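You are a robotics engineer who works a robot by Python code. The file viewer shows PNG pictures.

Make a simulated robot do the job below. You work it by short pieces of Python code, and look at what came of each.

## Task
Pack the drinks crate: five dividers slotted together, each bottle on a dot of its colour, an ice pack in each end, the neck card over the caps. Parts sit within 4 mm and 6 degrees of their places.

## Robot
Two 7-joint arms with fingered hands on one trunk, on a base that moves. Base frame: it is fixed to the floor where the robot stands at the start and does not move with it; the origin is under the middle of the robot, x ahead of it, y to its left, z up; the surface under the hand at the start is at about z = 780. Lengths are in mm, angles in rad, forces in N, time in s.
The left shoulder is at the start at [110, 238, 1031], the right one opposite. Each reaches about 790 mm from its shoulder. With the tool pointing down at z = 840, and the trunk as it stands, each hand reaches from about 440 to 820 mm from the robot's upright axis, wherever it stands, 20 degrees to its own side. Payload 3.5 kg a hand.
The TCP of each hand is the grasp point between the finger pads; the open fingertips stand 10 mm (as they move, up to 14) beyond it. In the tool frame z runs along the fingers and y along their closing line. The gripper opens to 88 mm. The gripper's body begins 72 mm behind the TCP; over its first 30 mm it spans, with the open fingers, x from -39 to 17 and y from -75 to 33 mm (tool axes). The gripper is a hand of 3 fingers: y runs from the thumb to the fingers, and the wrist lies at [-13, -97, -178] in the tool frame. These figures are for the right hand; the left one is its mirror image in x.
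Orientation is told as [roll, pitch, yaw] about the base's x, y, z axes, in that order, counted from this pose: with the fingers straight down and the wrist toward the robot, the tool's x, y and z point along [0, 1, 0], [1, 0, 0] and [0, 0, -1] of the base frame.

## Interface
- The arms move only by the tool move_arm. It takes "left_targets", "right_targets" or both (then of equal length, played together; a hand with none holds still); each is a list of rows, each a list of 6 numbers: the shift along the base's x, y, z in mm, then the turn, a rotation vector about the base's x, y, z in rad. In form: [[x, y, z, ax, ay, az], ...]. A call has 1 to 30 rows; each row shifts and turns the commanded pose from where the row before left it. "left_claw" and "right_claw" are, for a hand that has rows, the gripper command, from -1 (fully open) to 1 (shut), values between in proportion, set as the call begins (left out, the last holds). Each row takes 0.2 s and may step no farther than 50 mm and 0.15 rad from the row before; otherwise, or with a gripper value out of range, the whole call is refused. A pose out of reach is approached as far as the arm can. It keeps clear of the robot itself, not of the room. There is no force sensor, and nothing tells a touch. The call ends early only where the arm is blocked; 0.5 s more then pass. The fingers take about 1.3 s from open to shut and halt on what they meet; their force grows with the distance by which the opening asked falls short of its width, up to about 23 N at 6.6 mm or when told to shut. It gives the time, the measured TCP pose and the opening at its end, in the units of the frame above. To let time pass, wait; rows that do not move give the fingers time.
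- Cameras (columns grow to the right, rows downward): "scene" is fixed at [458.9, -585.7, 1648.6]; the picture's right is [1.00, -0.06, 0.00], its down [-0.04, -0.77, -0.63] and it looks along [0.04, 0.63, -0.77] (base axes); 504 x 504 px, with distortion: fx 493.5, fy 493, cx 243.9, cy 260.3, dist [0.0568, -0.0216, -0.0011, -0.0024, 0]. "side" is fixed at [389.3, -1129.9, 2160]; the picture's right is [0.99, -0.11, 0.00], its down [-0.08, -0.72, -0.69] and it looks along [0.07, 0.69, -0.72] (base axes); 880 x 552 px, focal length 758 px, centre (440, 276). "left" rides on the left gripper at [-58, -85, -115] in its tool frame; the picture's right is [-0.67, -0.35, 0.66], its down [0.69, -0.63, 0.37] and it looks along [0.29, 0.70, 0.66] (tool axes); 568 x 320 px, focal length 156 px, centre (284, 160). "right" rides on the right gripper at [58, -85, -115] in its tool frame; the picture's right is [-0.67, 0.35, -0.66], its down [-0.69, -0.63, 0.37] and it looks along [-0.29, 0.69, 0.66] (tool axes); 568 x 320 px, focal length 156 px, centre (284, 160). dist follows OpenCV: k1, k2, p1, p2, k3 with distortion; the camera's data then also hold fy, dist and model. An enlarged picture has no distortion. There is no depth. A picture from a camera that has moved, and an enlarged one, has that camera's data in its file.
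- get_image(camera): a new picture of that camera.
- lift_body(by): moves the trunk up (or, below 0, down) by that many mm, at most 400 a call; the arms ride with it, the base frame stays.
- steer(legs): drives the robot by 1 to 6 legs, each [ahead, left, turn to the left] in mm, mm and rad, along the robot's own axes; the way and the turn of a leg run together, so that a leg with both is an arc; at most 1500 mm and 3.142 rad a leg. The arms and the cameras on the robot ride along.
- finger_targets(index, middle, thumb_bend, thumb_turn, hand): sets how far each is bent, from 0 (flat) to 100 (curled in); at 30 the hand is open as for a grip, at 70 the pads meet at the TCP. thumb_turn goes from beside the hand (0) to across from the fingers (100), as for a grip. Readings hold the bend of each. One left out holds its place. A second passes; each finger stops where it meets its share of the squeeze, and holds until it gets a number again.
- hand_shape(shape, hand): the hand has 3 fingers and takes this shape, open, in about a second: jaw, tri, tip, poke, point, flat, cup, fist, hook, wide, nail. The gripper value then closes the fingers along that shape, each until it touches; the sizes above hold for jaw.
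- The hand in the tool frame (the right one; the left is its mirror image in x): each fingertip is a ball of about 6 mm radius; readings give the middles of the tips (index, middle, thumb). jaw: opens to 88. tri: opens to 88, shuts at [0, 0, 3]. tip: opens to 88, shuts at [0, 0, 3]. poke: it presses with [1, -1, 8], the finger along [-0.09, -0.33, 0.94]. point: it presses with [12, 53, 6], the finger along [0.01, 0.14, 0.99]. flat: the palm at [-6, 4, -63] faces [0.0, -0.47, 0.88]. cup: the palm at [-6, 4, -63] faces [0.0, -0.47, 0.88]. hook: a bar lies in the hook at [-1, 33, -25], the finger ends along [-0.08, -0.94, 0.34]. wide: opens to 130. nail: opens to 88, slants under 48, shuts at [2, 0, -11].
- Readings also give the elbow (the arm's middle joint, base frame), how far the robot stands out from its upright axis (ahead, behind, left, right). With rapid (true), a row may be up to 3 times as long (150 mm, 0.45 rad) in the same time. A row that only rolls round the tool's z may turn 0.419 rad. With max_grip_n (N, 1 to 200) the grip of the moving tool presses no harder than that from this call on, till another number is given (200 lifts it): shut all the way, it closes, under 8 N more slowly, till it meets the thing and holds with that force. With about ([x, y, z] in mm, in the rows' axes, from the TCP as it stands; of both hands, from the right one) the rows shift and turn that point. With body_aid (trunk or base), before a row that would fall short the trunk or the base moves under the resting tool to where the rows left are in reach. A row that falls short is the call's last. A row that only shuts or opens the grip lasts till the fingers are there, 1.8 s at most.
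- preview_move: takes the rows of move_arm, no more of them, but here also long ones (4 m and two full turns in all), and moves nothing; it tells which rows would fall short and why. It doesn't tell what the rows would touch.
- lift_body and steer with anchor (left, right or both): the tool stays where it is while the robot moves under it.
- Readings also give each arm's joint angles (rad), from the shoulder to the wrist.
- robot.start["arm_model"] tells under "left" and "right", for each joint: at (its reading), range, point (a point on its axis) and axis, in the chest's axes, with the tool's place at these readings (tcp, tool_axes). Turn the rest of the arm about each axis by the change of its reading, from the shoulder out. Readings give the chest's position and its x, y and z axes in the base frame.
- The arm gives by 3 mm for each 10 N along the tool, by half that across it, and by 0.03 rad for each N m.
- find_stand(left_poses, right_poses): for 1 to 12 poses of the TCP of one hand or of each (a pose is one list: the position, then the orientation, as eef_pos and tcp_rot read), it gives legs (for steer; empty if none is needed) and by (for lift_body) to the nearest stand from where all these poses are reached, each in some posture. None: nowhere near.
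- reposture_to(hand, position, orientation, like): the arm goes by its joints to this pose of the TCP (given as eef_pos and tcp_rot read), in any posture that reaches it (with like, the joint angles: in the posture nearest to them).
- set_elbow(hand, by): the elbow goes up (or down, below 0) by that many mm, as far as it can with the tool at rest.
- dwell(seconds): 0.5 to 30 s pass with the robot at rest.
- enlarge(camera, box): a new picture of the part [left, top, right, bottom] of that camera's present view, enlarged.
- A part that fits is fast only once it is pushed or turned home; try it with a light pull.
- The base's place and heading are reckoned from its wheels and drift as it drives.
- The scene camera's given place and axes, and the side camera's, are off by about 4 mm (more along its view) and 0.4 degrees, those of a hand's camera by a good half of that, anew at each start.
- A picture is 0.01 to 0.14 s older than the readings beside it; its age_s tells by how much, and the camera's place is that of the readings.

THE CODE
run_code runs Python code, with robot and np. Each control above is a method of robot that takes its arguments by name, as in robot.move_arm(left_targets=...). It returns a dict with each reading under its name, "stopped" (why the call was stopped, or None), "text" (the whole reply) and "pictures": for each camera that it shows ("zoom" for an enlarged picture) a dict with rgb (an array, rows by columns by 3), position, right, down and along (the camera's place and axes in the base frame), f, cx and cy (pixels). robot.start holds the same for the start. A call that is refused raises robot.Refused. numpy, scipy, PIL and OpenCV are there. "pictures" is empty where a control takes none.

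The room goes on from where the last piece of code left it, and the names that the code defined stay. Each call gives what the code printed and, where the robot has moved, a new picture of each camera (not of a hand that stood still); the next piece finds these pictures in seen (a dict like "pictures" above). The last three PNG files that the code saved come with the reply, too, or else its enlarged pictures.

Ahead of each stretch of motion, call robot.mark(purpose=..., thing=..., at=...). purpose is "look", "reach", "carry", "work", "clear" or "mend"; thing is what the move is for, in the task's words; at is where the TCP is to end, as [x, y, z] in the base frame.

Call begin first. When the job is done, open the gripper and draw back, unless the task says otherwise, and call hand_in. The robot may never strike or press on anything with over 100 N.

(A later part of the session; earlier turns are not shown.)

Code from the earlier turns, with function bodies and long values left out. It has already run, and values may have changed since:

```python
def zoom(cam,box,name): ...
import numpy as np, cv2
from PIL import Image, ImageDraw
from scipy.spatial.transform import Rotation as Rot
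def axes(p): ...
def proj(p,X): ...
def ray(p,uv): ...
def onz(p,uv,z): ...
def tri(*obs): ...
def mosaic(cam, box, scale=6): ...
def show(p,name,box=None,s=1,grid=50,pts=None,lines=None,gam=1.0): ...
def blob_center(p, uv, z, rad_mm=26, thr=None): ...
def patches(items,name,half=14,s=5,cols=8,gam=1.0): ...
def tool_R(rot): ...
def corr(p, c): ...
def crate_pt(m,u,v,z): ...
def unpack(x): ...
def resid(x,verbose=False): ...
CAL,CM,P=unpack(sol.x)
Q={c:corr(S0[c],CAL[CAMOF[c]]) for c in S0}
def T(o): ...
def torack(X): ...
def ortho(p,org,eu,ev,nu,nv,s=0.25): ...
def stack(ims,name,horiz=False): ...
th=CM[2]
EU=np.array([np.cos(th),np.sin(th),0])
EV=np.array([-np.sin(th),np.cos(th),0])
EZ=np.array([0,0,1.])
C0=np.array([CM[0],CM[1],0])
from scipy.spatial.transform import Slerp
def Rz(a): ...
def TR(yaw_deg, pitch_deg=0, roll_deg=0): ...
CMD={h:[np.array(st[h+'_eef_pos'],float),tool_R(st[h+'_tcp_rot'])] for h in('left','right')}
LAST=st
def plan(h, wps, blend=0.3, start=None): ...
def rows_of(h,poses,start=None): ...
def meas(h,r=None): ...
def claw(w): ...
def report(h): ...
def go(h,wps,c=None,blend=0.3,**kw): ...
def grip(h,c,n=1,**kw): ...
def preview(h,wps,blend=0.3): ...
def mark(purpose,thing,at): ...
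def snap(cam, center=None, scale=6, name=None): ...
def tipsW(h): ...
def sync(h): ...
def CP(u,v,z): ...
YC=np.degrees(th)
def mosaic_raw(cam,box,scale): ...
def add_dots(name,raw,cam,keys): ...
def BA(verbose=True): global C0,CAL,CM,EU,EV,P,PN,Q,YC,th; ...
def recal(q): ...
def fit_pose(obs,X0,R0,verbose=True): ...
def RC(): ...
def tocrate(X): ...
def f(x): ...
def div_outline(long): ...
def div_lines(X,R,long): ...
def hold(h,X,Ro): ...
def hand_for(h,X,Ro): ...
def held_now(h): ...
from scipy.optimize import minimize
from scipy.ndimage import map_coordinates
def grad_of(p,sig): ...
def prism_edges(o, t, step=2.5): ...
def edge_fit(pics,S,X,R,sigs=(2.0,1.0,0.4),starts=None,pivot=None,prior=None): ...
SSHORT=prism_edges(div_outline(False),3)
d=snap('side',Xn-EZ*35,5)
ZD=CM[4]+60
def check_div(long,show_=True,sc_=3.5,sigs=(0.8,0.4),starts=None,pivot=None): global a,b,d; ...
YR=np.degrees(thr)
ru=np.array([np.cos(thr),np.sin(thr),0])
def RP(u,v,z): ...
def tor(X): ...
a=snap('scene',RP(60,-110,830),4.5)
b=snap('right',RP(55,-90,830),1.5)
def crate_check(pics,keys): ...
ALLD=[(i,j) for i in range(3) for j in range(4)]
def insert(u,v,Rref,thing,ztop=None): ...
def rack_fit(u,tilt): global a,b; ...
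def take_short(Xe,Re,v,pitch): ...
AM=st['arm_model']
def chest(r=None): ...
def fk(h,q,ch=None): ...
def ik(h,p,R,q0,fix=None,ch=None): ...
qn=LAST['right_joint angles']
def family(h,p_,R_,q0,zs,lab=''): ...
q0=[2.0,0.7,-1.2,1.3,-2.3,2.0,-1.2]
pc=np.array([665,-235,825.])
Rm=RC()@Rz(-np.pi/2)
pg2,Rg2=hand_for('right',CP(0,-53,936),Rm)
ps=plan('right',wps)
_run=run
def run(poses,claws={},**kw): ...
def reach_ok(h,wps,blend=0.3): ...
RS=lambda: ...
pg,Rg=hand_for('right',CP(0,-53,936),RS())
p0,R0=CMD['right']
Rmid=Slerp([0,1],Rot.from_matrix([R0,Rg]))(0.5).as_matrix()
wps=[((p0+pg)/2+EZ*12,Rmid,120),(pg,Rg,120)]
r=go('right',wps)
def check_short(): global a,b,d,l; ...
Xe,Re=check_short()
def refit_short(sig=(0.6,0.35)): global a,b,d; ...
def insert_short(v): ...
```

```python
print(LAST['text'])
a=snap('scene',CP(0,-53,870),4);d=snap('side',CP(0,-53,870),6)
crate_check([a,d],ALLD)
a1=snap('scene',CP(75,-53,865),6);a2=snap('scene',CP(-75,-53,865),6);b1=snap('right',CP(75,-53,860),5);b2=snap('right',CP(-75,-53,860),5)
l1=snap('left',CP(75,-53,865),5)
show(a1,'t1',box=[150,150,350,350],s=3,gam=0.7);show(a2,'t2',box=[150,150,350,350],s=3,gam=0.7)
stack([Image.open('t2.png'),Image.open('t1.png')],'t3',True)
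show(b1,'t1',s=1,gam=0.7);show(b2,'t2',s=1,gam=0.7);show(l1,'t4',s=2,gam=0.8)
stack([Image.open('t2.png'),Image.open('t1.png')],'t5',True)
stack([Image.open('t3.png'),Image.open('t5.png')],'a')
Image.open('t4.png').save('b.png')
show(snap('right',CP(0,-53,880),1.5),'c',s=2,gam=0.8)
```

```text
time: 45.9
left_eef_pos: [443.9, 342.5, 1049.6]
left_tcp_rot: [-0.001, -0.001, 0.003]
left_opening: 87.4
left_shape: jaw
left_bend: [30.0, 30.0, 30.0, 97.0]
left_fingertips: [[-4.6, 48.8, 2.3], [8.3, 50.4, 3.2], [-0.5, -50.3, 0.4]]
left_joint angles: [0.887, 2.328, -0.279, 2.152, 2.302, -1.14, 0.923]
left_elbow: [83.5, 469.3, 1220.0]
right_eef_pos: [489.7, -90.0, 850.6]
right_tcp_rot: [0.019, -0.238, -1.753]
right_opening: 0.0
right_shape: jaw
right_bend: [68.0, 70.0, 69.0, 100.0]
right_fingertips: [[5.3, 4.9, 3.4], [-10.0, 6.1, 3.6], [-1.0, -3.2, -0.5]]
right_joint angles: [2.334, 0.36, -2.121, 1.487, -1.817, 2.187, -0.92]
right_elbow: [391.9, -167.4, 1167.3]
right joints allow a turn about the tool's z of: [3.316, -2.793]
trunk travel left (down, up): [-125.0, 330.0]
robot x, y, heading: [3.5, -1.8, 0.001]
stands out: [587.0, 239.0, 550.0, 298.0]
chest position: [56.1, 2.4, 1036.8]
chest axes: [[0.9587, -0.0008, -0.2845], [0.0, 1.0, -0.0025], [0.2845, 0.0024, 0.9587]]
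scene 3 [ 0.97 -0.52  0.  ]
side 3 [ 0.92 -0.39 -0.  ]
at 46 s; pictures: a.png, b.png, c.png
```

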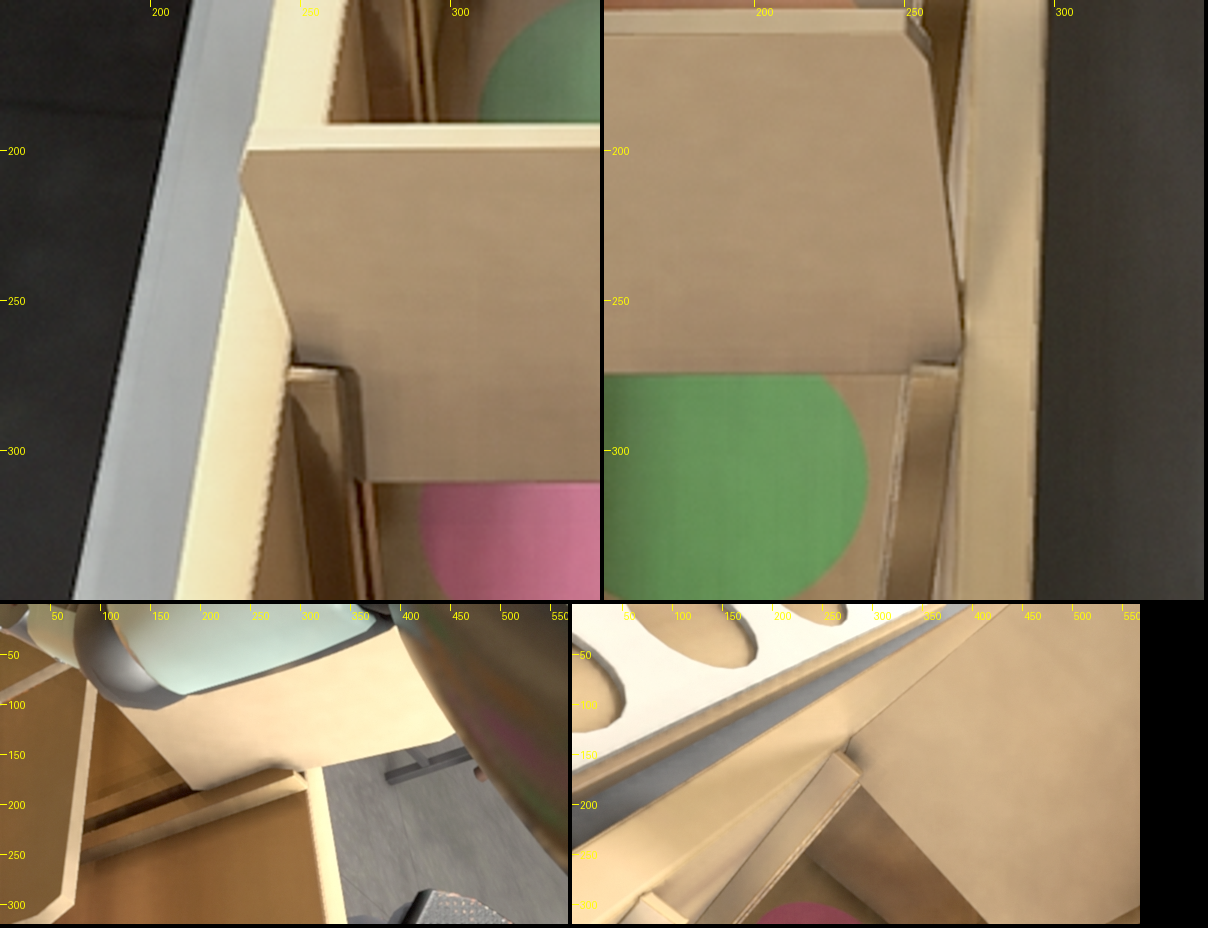

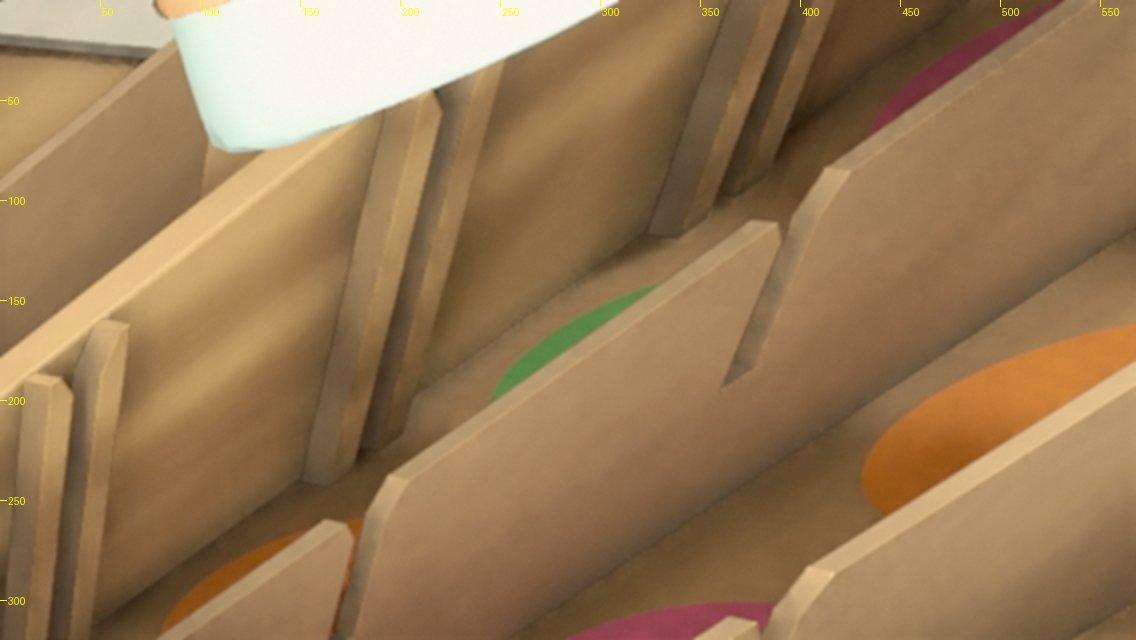

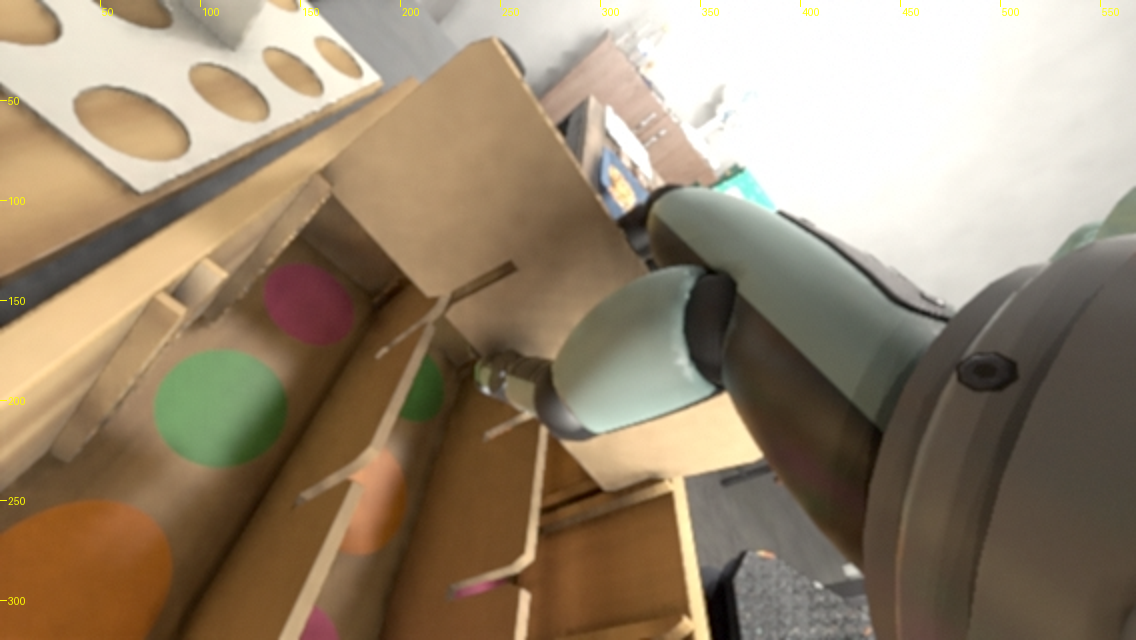

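```python
b=snap('right',CP(0,-53,880),1.5)
X0=CP(-5,-53,908);R0=Rot.from_rotvec(-EV*np.radians(5.5)).as_matrix()@RS()
starts=[[du,0,dz]+list(EU*np.radians(t)/0.015+EV*np.radians(y)/0.015) for t in(-3,0,3) for y in(-1,0,1) for du in(-1.5,0,1.5) for dz in(-2,0,2)]
Xe,Re=edge_fit([a,b,d],SSHORT,X0,R0,sigs=(0.9,0.4),starts=starts,pivot=CP(0,-53,855))
er=np.degrees(RC().T@Rot.from_matrix(Re@RS().T).as_rotvec())
print('divider in crate',tocrate(Xe),er,'bottom ends',tocrate(Xe+Re@[0,75,-60]),tocrate(Xe+Re@[0,-75,-60]))
print('tips in divider',[Re.T@(t-Xe) for t in tipsW('right')])
def crate_lines():
    zt=CM[7];L=[[P[k] for k in 'ABCDA']]
    L.append([CP(u,v,zt) for u,v in[(-78,104.5),(78,104.5),(78,-104.5),(-78,-104.5),(-78,104.5)]])
    for s in(-1,1):
        L.append([CP(u,v*s,zt) for u,v in[(-78,108.5),(78,108.5),(78,133.5),(-78,133.5),(-78,108.5)]])
    return [(x,(0,255,0)) for x in L]
show(a,'a',s=2.5,lines=div_lines(Xe,Re,False)+crate_lines());show(b,'b',s=2,lines=div_lines(Xe,Re,False)+crate_lines(),pts=tipsW('right'))
```

```text
edge score [np.float64(-1.73), np.float64(-1.73), np.float64(-1.729)] [ 2.24 -0.58 -0.7  -1.92 -2.77 -0.  ]
divider in crate [ -5.1  -52.06 907.01] [-1.29 -8.1   0.06] bottom ends [ 77.61 -53.2  858.18] [-70.9  -53.59 837.06]
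tips in divider [array([  3.63,   3.54, -59.65]), array([  4.37, -11.67, -57.7 ]), array([ -5.31,  -2.19, -56.85])]
at 46 s; pictures: a.png, b.png
```

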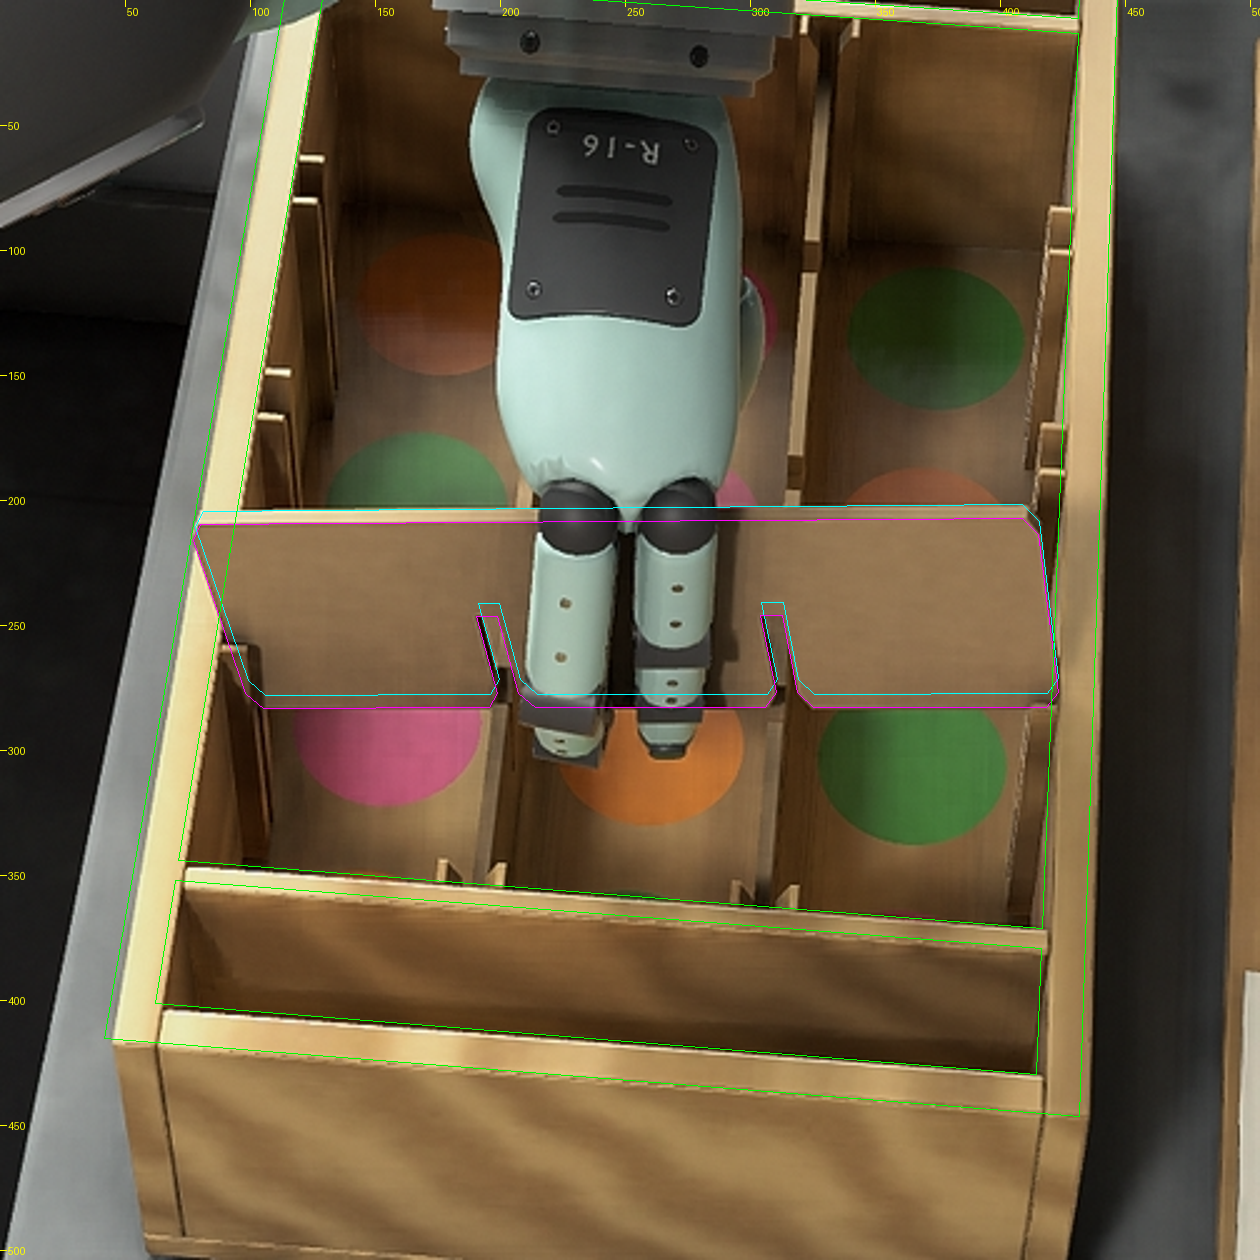

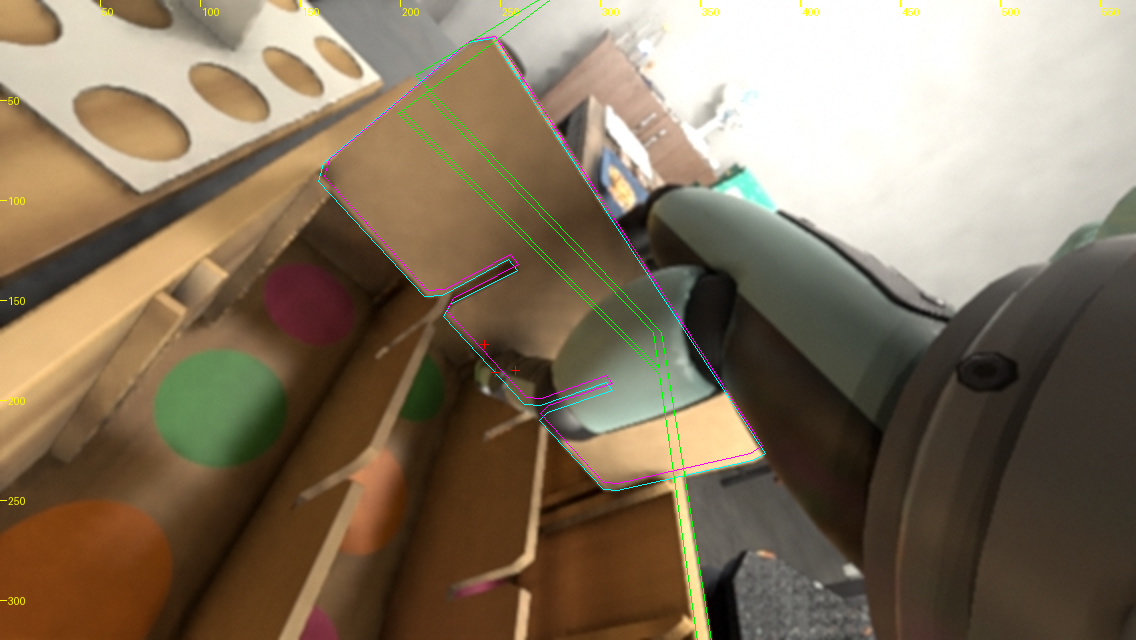

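```python
def crate_fit(pics,apply=True,sigs=(0.8,0.35)):
    global CM,th,EU,EV,C0,YC
    zt=CM[7];segs=[]
    for s in(-1,1):
        for u in(78,CM[5]):segs.append(((s*u,-133,zt),(s*u,133,zt)))
        for v in(104.5,108.5,133.5,CM[6]):segs.append(((-77,s*v,zt),(77,s*v,zt)))
    pts=[];tn=[]
    for p0,p1 in segs:
        p0=np.array(p0);p1=np.array(p1);n=int(np.linalg.norm(p1-p0)/3)
        for s in(np.arange(n)+.5)/n:pts.append(p0+(p1-p0)*s);tn.append((p1-p0)/np.linalg.norm(p1-p0))
    pts=np.array(pts);tn=np.array(tn);x=np.zeros(3)
    for sig in sigs:
        G=[]
        for p in pics:
            sp=max(0.7,sig*p['f']/np.linalg.norm(CP(0,0,zt)-p['position']));G.append(grad_of(p,sp)+(sp,))
        def cost(x):
            Rr=Rz(th+x[2]*0.008);W=C0+[x[0],x[1],0]+pts@Rr.T;Tn=tn@Rr.T;c=0
            for p,(gx,gy,sp) in zip(pics,G):
                uv=proj(p,W);tv=proj(p,W+Tn)-uv;tv/=np.linalg.norm(tv,axis=1,keepdims=True);m=uv-0.5
                ax=np.stack([map_coordinates(gx[...,i],[m[:,1],m[:,0]],order=1) for i in range(3)],1)
                ay=np.stack([map_coordinates(gy[...,i],[m[:,1],m[:,0]],order=1) for i in range(3)],1)
                c-=np.mean(np.tanh(np.linalg.norm(ax*tv[:,1:]-ay*tv[:,:1],axis=1)*sp/0.15))
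            return c
        x=minimize(cost,x,method='Nelder-Mead',options=dict(initial_simplex=np.vstack([x,x+np.eye(3)*0.7]),xatol=0.01,fatol=1e-5)).x
    print('crate shift',x[:2],np.degrees(x[2]*0.008))
    return x
x_ref=crate_fit([Q['MS'],Q['MD']])
def crate_update(pics):
    global CM,th,EU,EV,C0,YC
    x=crate_fit(pics)-x_ref
    CM=CM.copy();CM[0]+=x[0];CM[1]+=x[1];CM[2]+=x[2]*0.008
    th=CM[2];EU=np.array([np.cos(th),np.sin(th),0]);EV=np.array([-np.sin(th),np.cos(th),0]);C0=np.array([CM[0],CM[1],0]);YC=np.degrees(th)
    for i,j in ALLD:P[('dot',i,j)]=crate_pt(CM,(i-1)*CM[3],(j-1.5)*CM[3],CM[4])
    for k,(su,sv) in dict(A=(-1,-1),B=(1,-1),C=(1,1),D=(-1,1)).items():P[k]=crate_pt(CM,su*CM[5],sv*CM[6],CM[7])
    print('crate now',CM[:2],YC)
def crate_pics(): return [snap('scene',CP(0,-10,850),3.3),snap('side',CP(0,-10,850),4.4)]
cp_=crate_pics();crate_update(cp_);crate_check(cp_,ALLD)
print(tocrate(Xe),tocrate(Xe+Re@[0,75,-60]))
hold('right',Xe,Re)
pm,Rm_=meas('right')
pg,Rg=hand_for('right',CP(0,-53,858.5+60),RS())
print(pm,pg)
wps=[(pm+EZ*1,Rm_,30),(pg,Rg,14)]
assert reach_ok('right',wps)
mark('mend','short divider',pg)
r=go('right',wps,blend=0.2);print(r['right_fingertips'])
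Xe,Re,er=refit_short((0.9,0.4))
print('tips in divider',[Re.T@(t-Xe) for t in tipsW('right')])
show(a,'a',s=2.5,lines=div_lines(Xe,Re,False)+crate_lines());show(b,'b',s=2,lines=div_lines(Xe,Re,False),pts=tipsW('right'))
```

```text
crate shift [-0.18  0.04] 0.048744992066632485
crate shift [ 0.74 -0.59] 0.33272695035689814
crate now [496.48 -39.66] -8.106545909033647
scene 2 [ 0.1  -0.12  0.  ]
side 2 [ 0.02 -0.04 -0.  ]
[ -6.36 -51.54 907.01] [ 76.34 -53.09 858.18]
[489.7 -90.  850.6] [488.04 -89.92 861.74]
right t 47.6 stopped None pos [487.9 -91.6 860.7] err [-0.14 -1.68 -1.04] rot err deg [-0.22  0.34 -0.41] open 0.0 elbow [387.4, -164.7, 1172.7]
[[5.3, 4.9, 3.4], [-10.0, 6.1, 3.6], [-0.9, -4.3, 0.4]]
edge score [np.float64(-1.522), np.float64(-1.521), np.float64(-1.521)] [ 0.46  1.1  -0.57 -1.04 -1.69  0.42]
divider in crate [ -0.85 -52.59 916.93] [-0.94 -1.26 -0.05] bottom ends [ 75.45 -53.63 858.6 ] [-74.51 -53.52 855.3 ]
tips in divider [array([  4.79,   3.13, -59.28]), array([  5.46, -12.02, -56.92]), array([ -5.04,  -2.49, -57.34])]
at 48 s; pictures: scene, right, side, a.png, b.png
```

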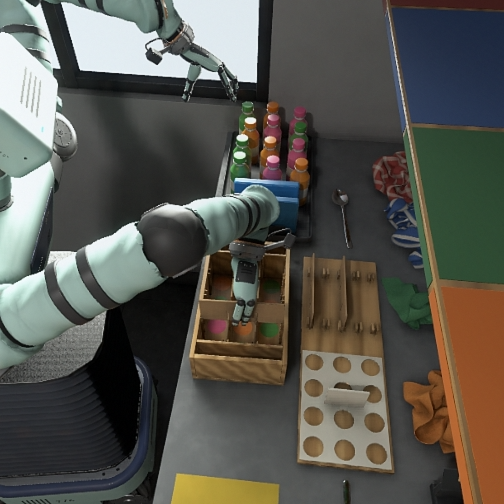

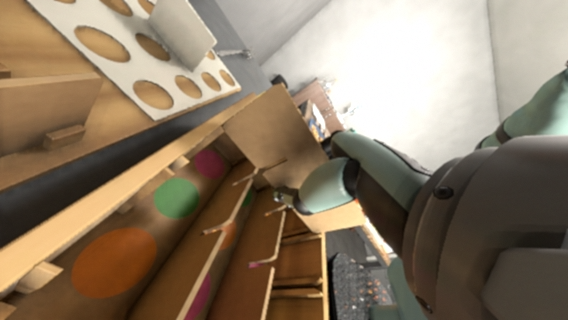

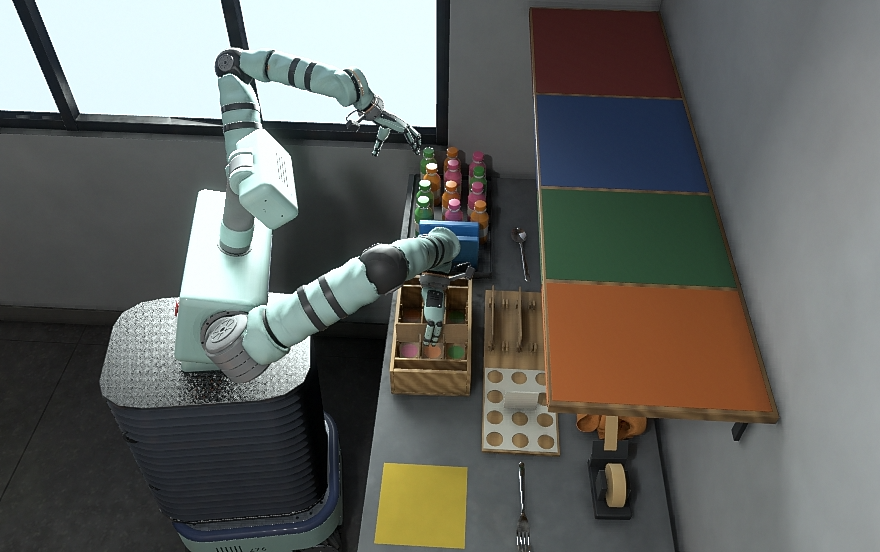

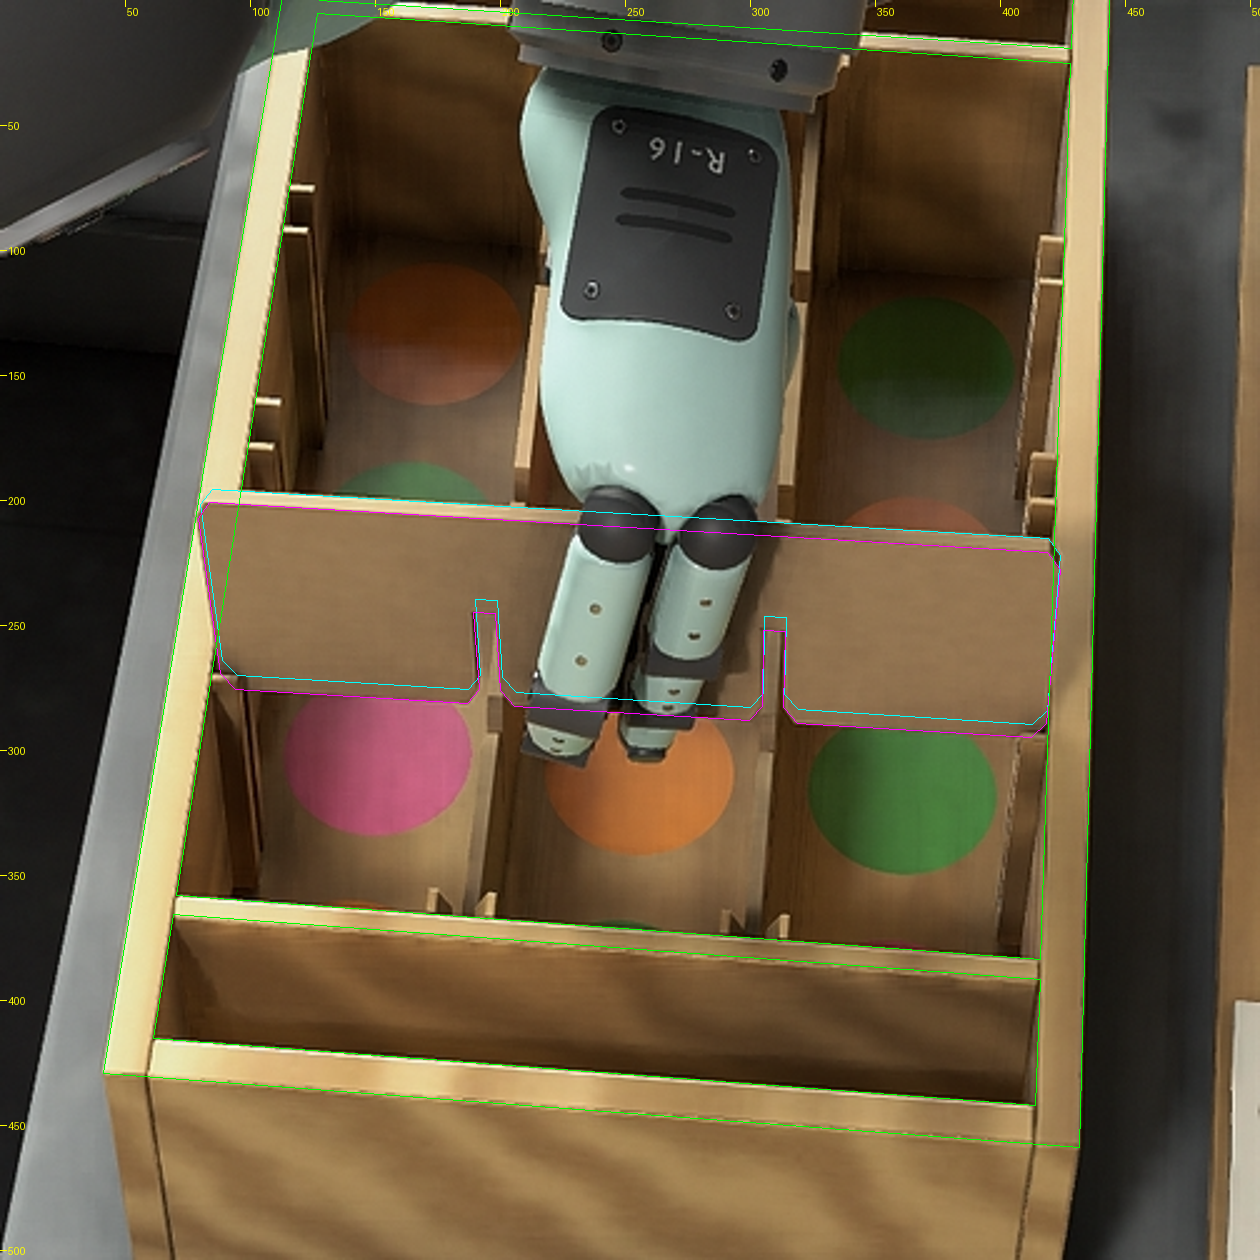

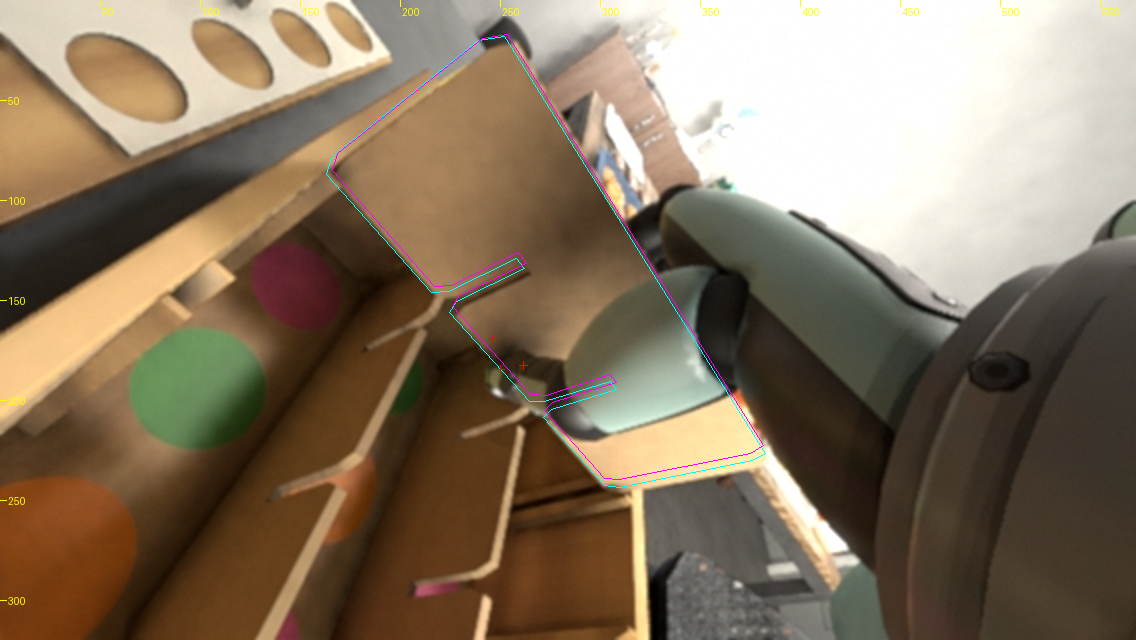

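```python
def fit_fixed(X,R,long=False,sig=(0.6,0.35),pics=None):
    global a,d
    a=snap('scene',X-EZ*25,4);d=snap('side',X-EZ*25,6)
    ax=R[:,0]
    starts=[[0,0,dz]+list(ax*np.radians(t)/0.015) for t in(-2,0,2) for dz in(0,3,6)]
    # the guides hold it upright and square, so these get a tight prior
    Xe,Re=edge_fit([a,d],SSHORT,X,R,sigs=sig,starts=starts,pivot=X+R@[0,0,-60],prior=np.array([3,0.3,10,0.5,10,0.3]))
    er=np.degrees(RC().T@Rot.from_matrix(Re@RS().T).as_rotvec())
    print('divider in crate',tocrate(Xe),er,'bottom ends',tocrate(Xe+Re@[0,75,-60]),tocrate(Xe+Re@[0,-75,-60]))
    return Xe,Re
hold('right',Xe,Re)
Rl=Rot.from_rotvec(EV*np.radians(1.6)).as_matrix()@Re
bot=CP(0,-53.3,856.5)
p1,R1_=hand_for('right',bot+Rl@[0,0,60],Rl)
sync('right');print(p1-CMD['right'][0])
mark('mend','short divider',p1-EZ*14)
r=go('right',[(p1,R1_,10),(p1-EZ*14,None,25)],blend=0.2);print(r['right_fingertips'])
Xn,Rn=held_now('right')
Xe,Re=fit_fixed(CP(0,-53,tocrate(Xn)[2]),RS())
b=snap('right',Xe-EZ*30,1.5)
show(a,'a',s=2.5,lines=div_lines(Xe,Re,False)+crate_lines());show(b,'b',s=2,lines=div_lines(Xe,Re,False),pts=tipsW('right'))
```

```text
[-0.32  0.33 -0.41]
right t 48.7 stopped None pos [487.4 -90.1 847.4] err [-0.18  1.17  1.11] rot err deg [-0.29 -0.11  0.53] open 0.0 elbow [391.1, -164.7, 1162.8]
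[[5.3, 4.9, 3.4], [-10.0, 5.0, 3.7], [-0.9, -4.3, 0.4]]
edge score [np.float64(-1.149), np.float64(-1.149), np.float64(-1.148)] [-0.36  0.09 -1.61 -1.12  1.51 -0.01]
divider in crate [  0.83 -51.78 901.97] [-1.14  1.15 -0.01] bottom ends [ 74.61 -52.99 840.49] [-75.36 -52.94 843.5 ]
at 49 s; pictures: scene, right, side, a.png, b.png
```

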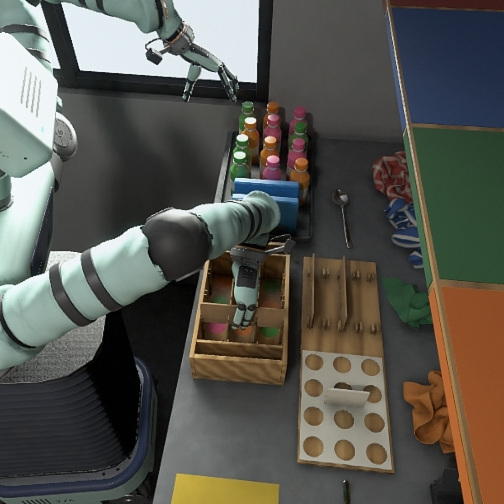

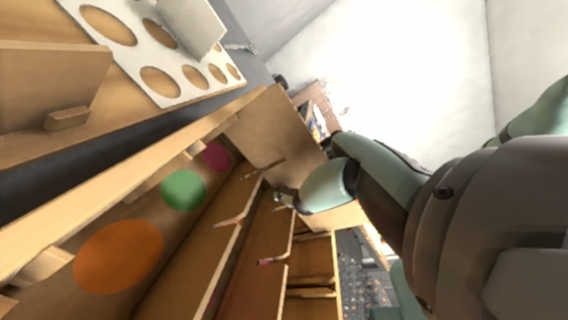

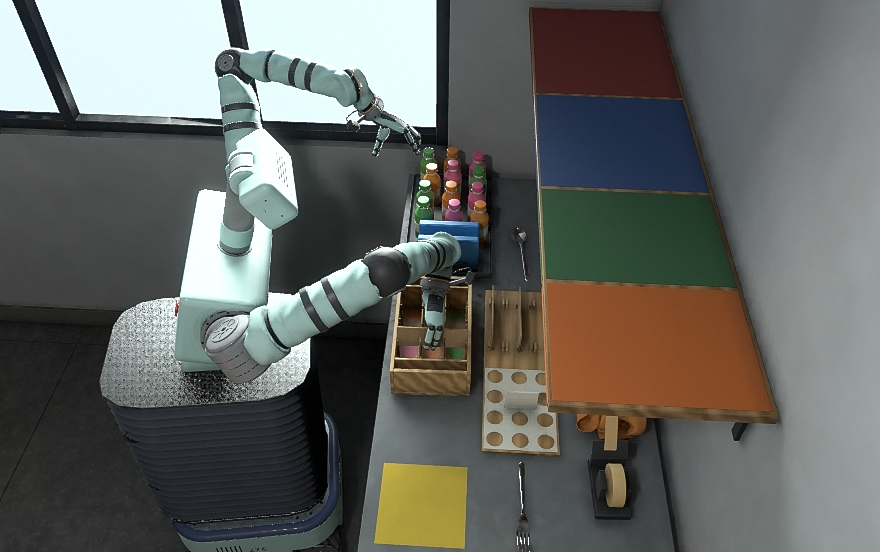

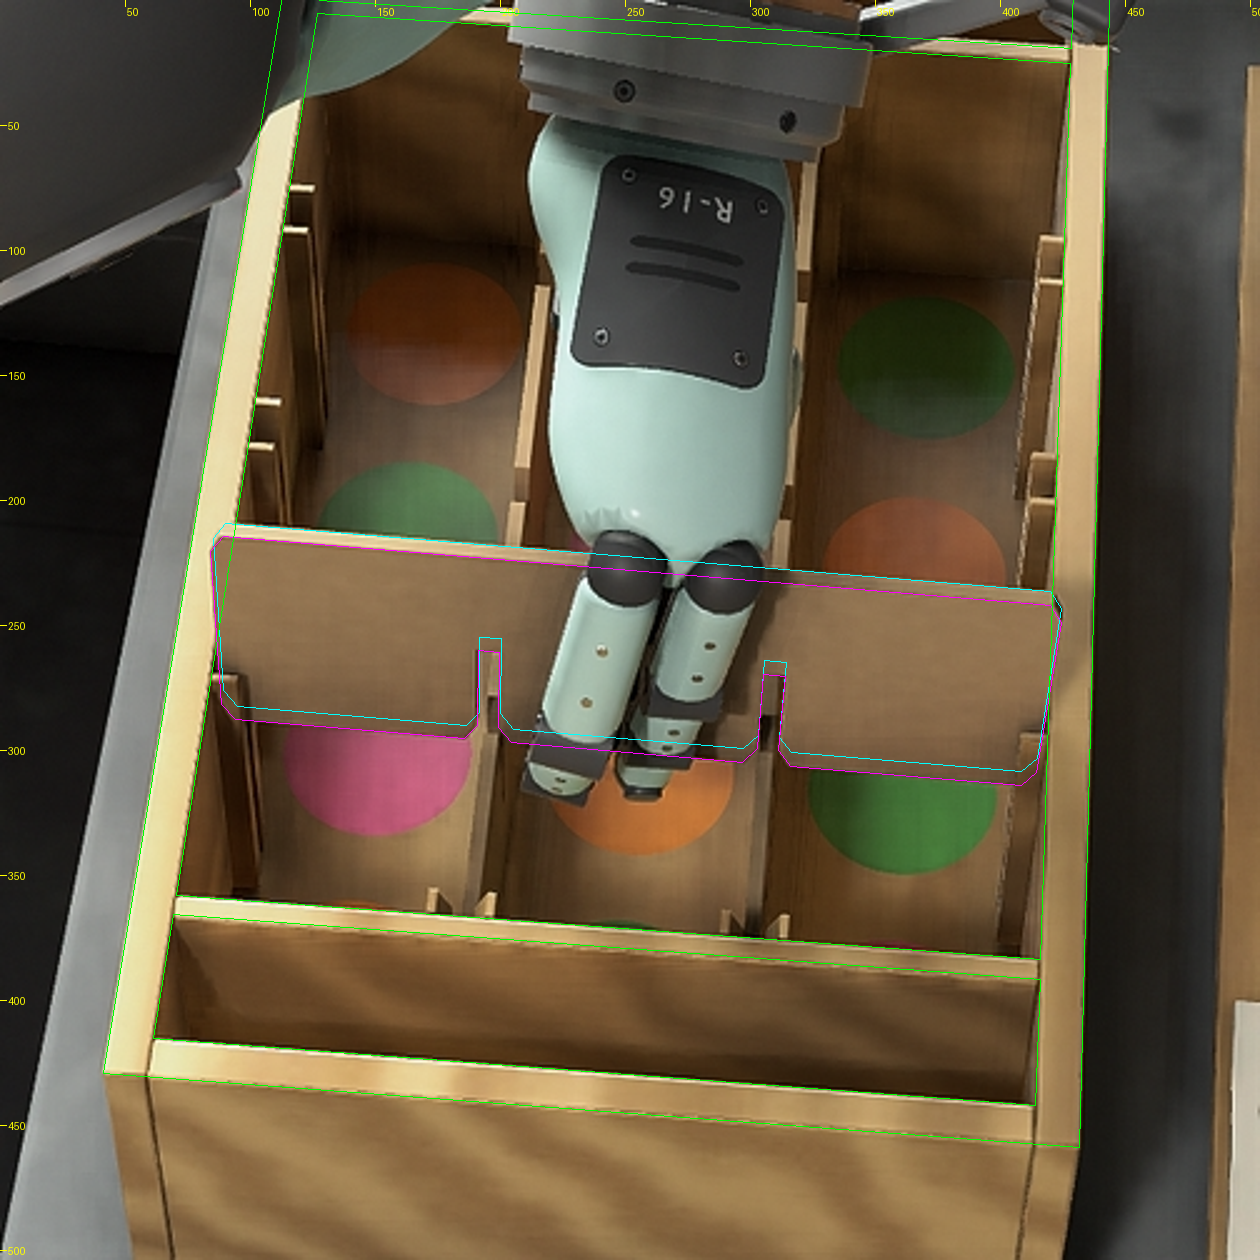

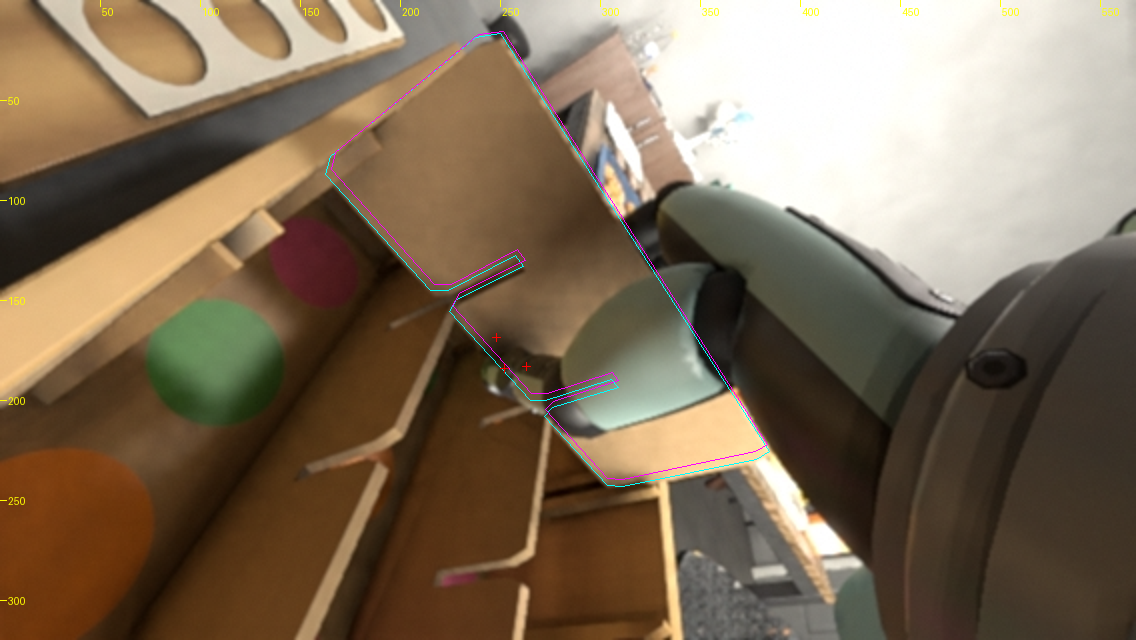

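```python
hold('right',Xe,Re)
Rl=Rot.from_rotvec(-EV*np.radians(1.0)).as_matrix()@Re
bot=CP(0,-53,838)
p1,R1_=hand_for('right',bot+Rl@[0,0,60],Rl)
sync('right');print(p1-CMD['right'][0])
mark('mend','short divider',p1-EZ*27)
r=go('right',[(p1,R1_,15),(p1-EZ*27,None,35)],blend=0.2);print(r['right_fingertips'])
assert abs(meas('right')[0][2]-CMD['right'][0][2])<3
mark('clear','short divider',CMD['right'][0])
r=grip('right',claw(14))
a=snap('scene',CP(0,-53,840),4);b=snap('right',CP(0,-53,830),1.5)
L=div_lines(CP(0,-53,ZD),RS(),False)
show(a,'a',s=2.5,lines=L+crate_lines());show(b,'b',s=2,lines=L,pts=tipsW('right'))
```

```text
[ 0.27 -0.07 -4.02]
right t 50.6 stopped None pos [487.3 -89.8 816.6] err [-0.37  0.37  0.22] rot err deg [0.2  0.19 0.01] open 0.0 elbow [400.6, -159.9, 1141.8]
[[5.3, 4.9, 3.4], [-10.0, 5.0, 3.7], [-0.9, -4.3, 0.4]]
right t 51.7 stopped None pos [487.4 -89.8 816.4] err [-0.27  0.37  0.02] rot err deg [0.2  0.19 0.01] open 15.3 elbow [399.2, -161.9, 1140.4]
at 52 s; pictures: scene, right, side, a.png, b.png
```

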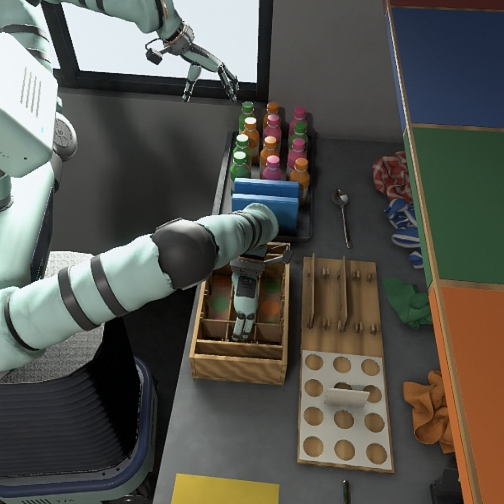

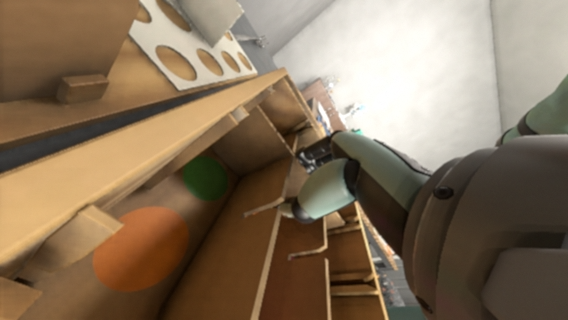

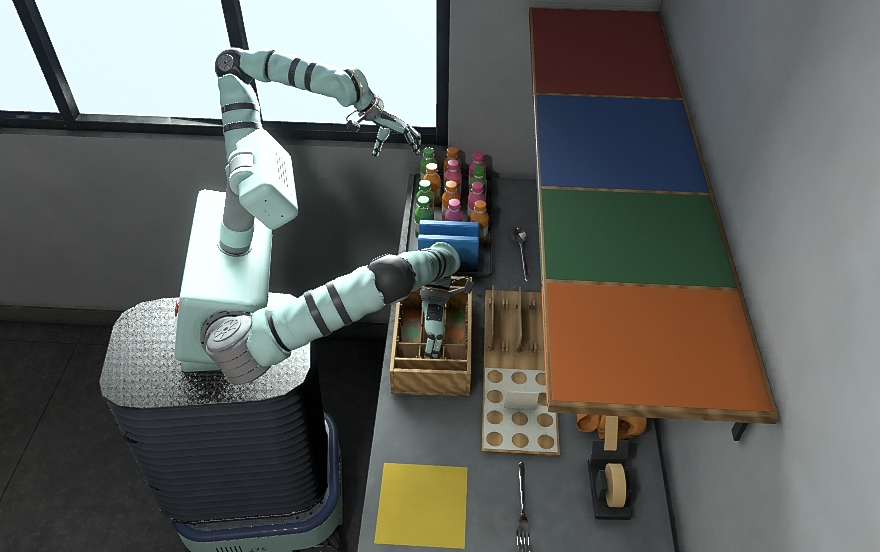

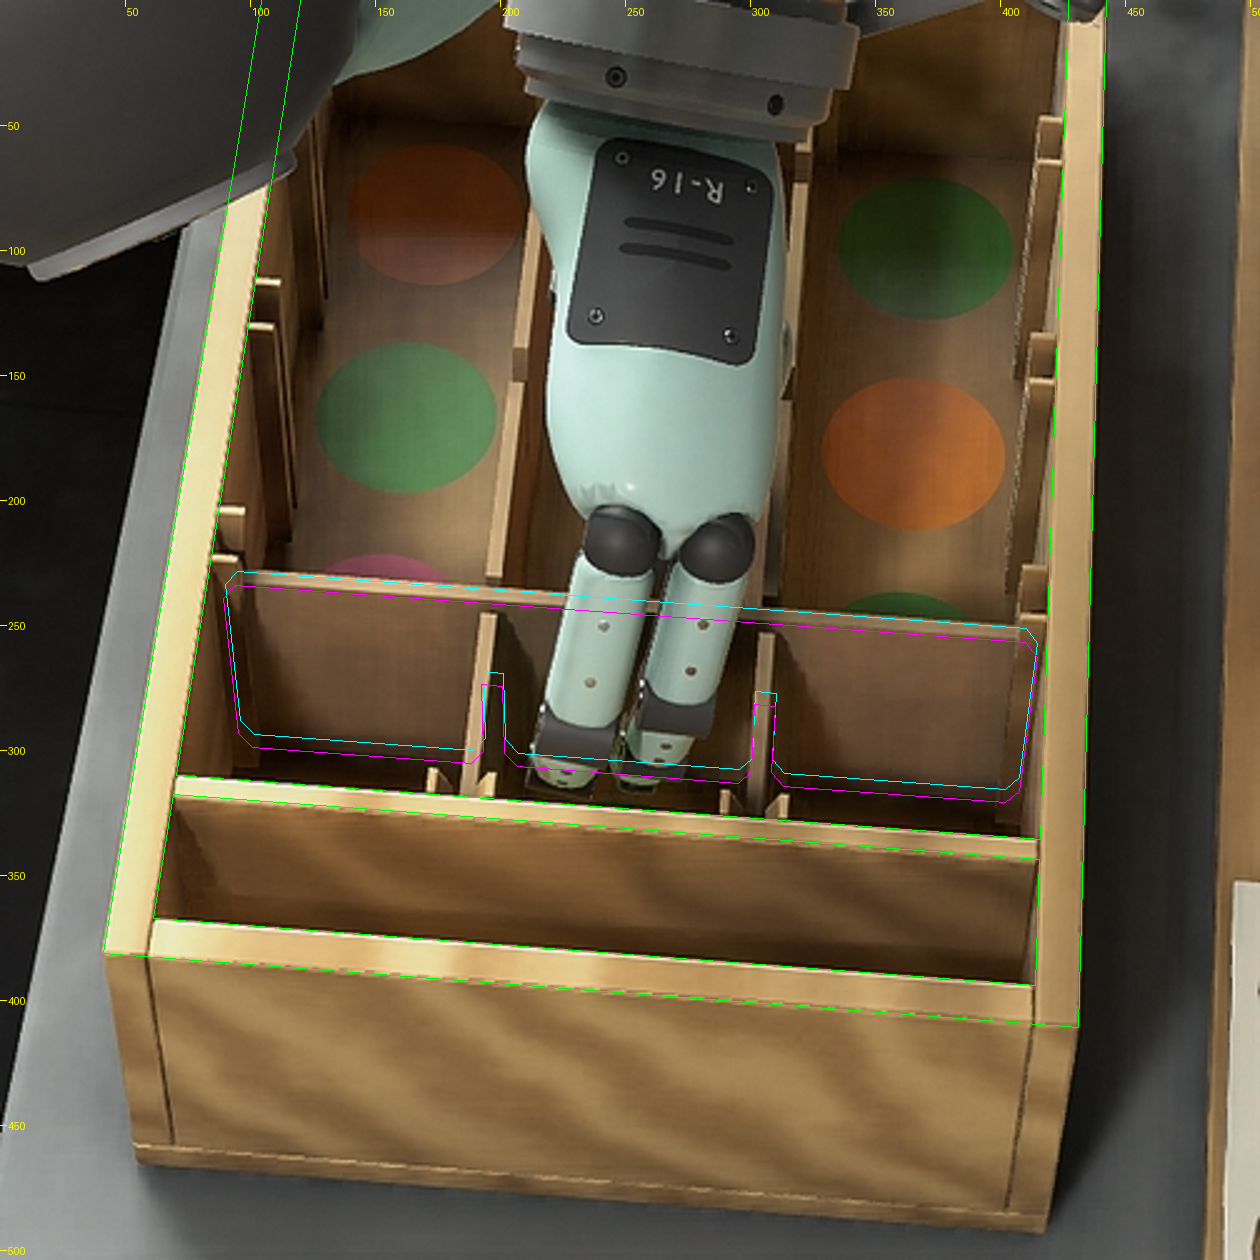

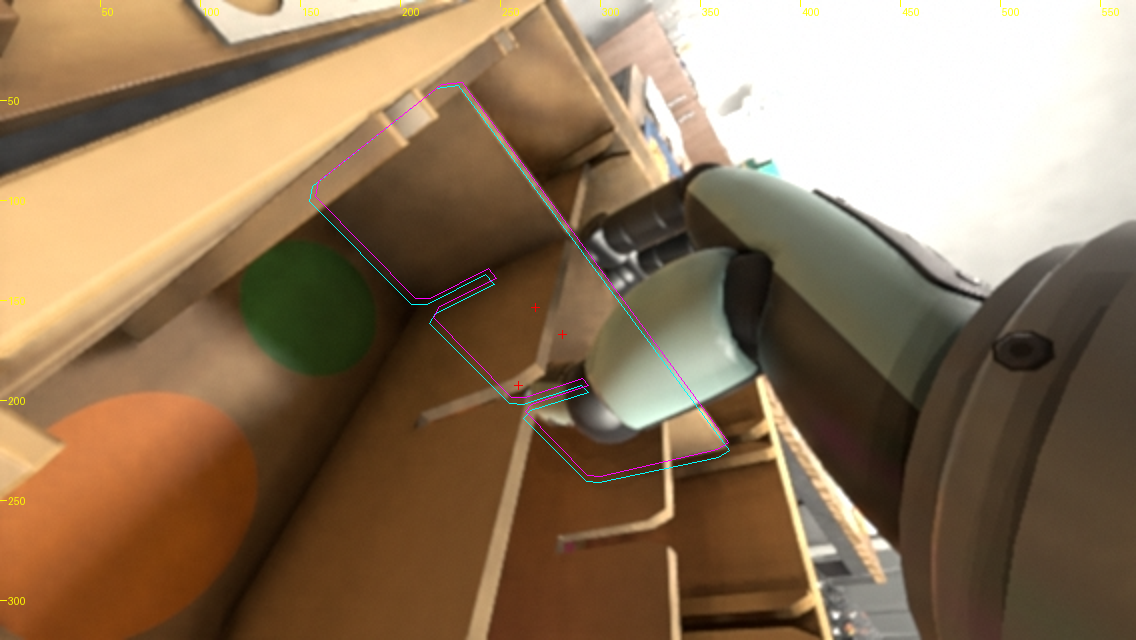

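```python
p0=CMD['right'][0].copy()
hov=RP(83,-113,866)
wps=[(p0+EZ*72,None,130),(hov+EZ*30-ru*20,TR(YR-6,-8),220),(hov,TR(YR,-8),100)]
assert reach_ok('right',wps)
mark('reach','short divider',hov)
r=go('right',wps,claw(11))
print([tor(t) for t in tipsW('right')],r['right_joint angles'])
Xe,Re=rack_fit(83,3)
cp_=crate_pics();crate_update(cp_)
```

```text
right t 55.6 stopped None pos [703.6 -13.3 865. ] err [-1.52 -0.09 -1.  ] rot err deg [-0.12  0.69 -0.2 ] open 10.5 elbow [408.2, -211.6, 1134.8]
[array([  93.64, -108.29,  863.31]), array([  93.48, -122.38,  863.45]), array([  69.59, -113.81,  861.25])] [2.166, 0.48, -1.972, 1.21, -2.161, 1.124, -1.868]
edge score [np.float64(-0.542), np.float64(-0.542), np.float64(-0.542)] [-1.35 -0.98  0.69  1.02 -0.39  0.22]
in rack [  81.83 -116.08  848.99] [0.91 2.81 0.21]
crate shift [-0.25 -0.08] 0.04557636087017745
crate now [496.42 -39.78] -8.109714540230103
at 56 s; pictures: scene, right, side, a.png, b.png
```

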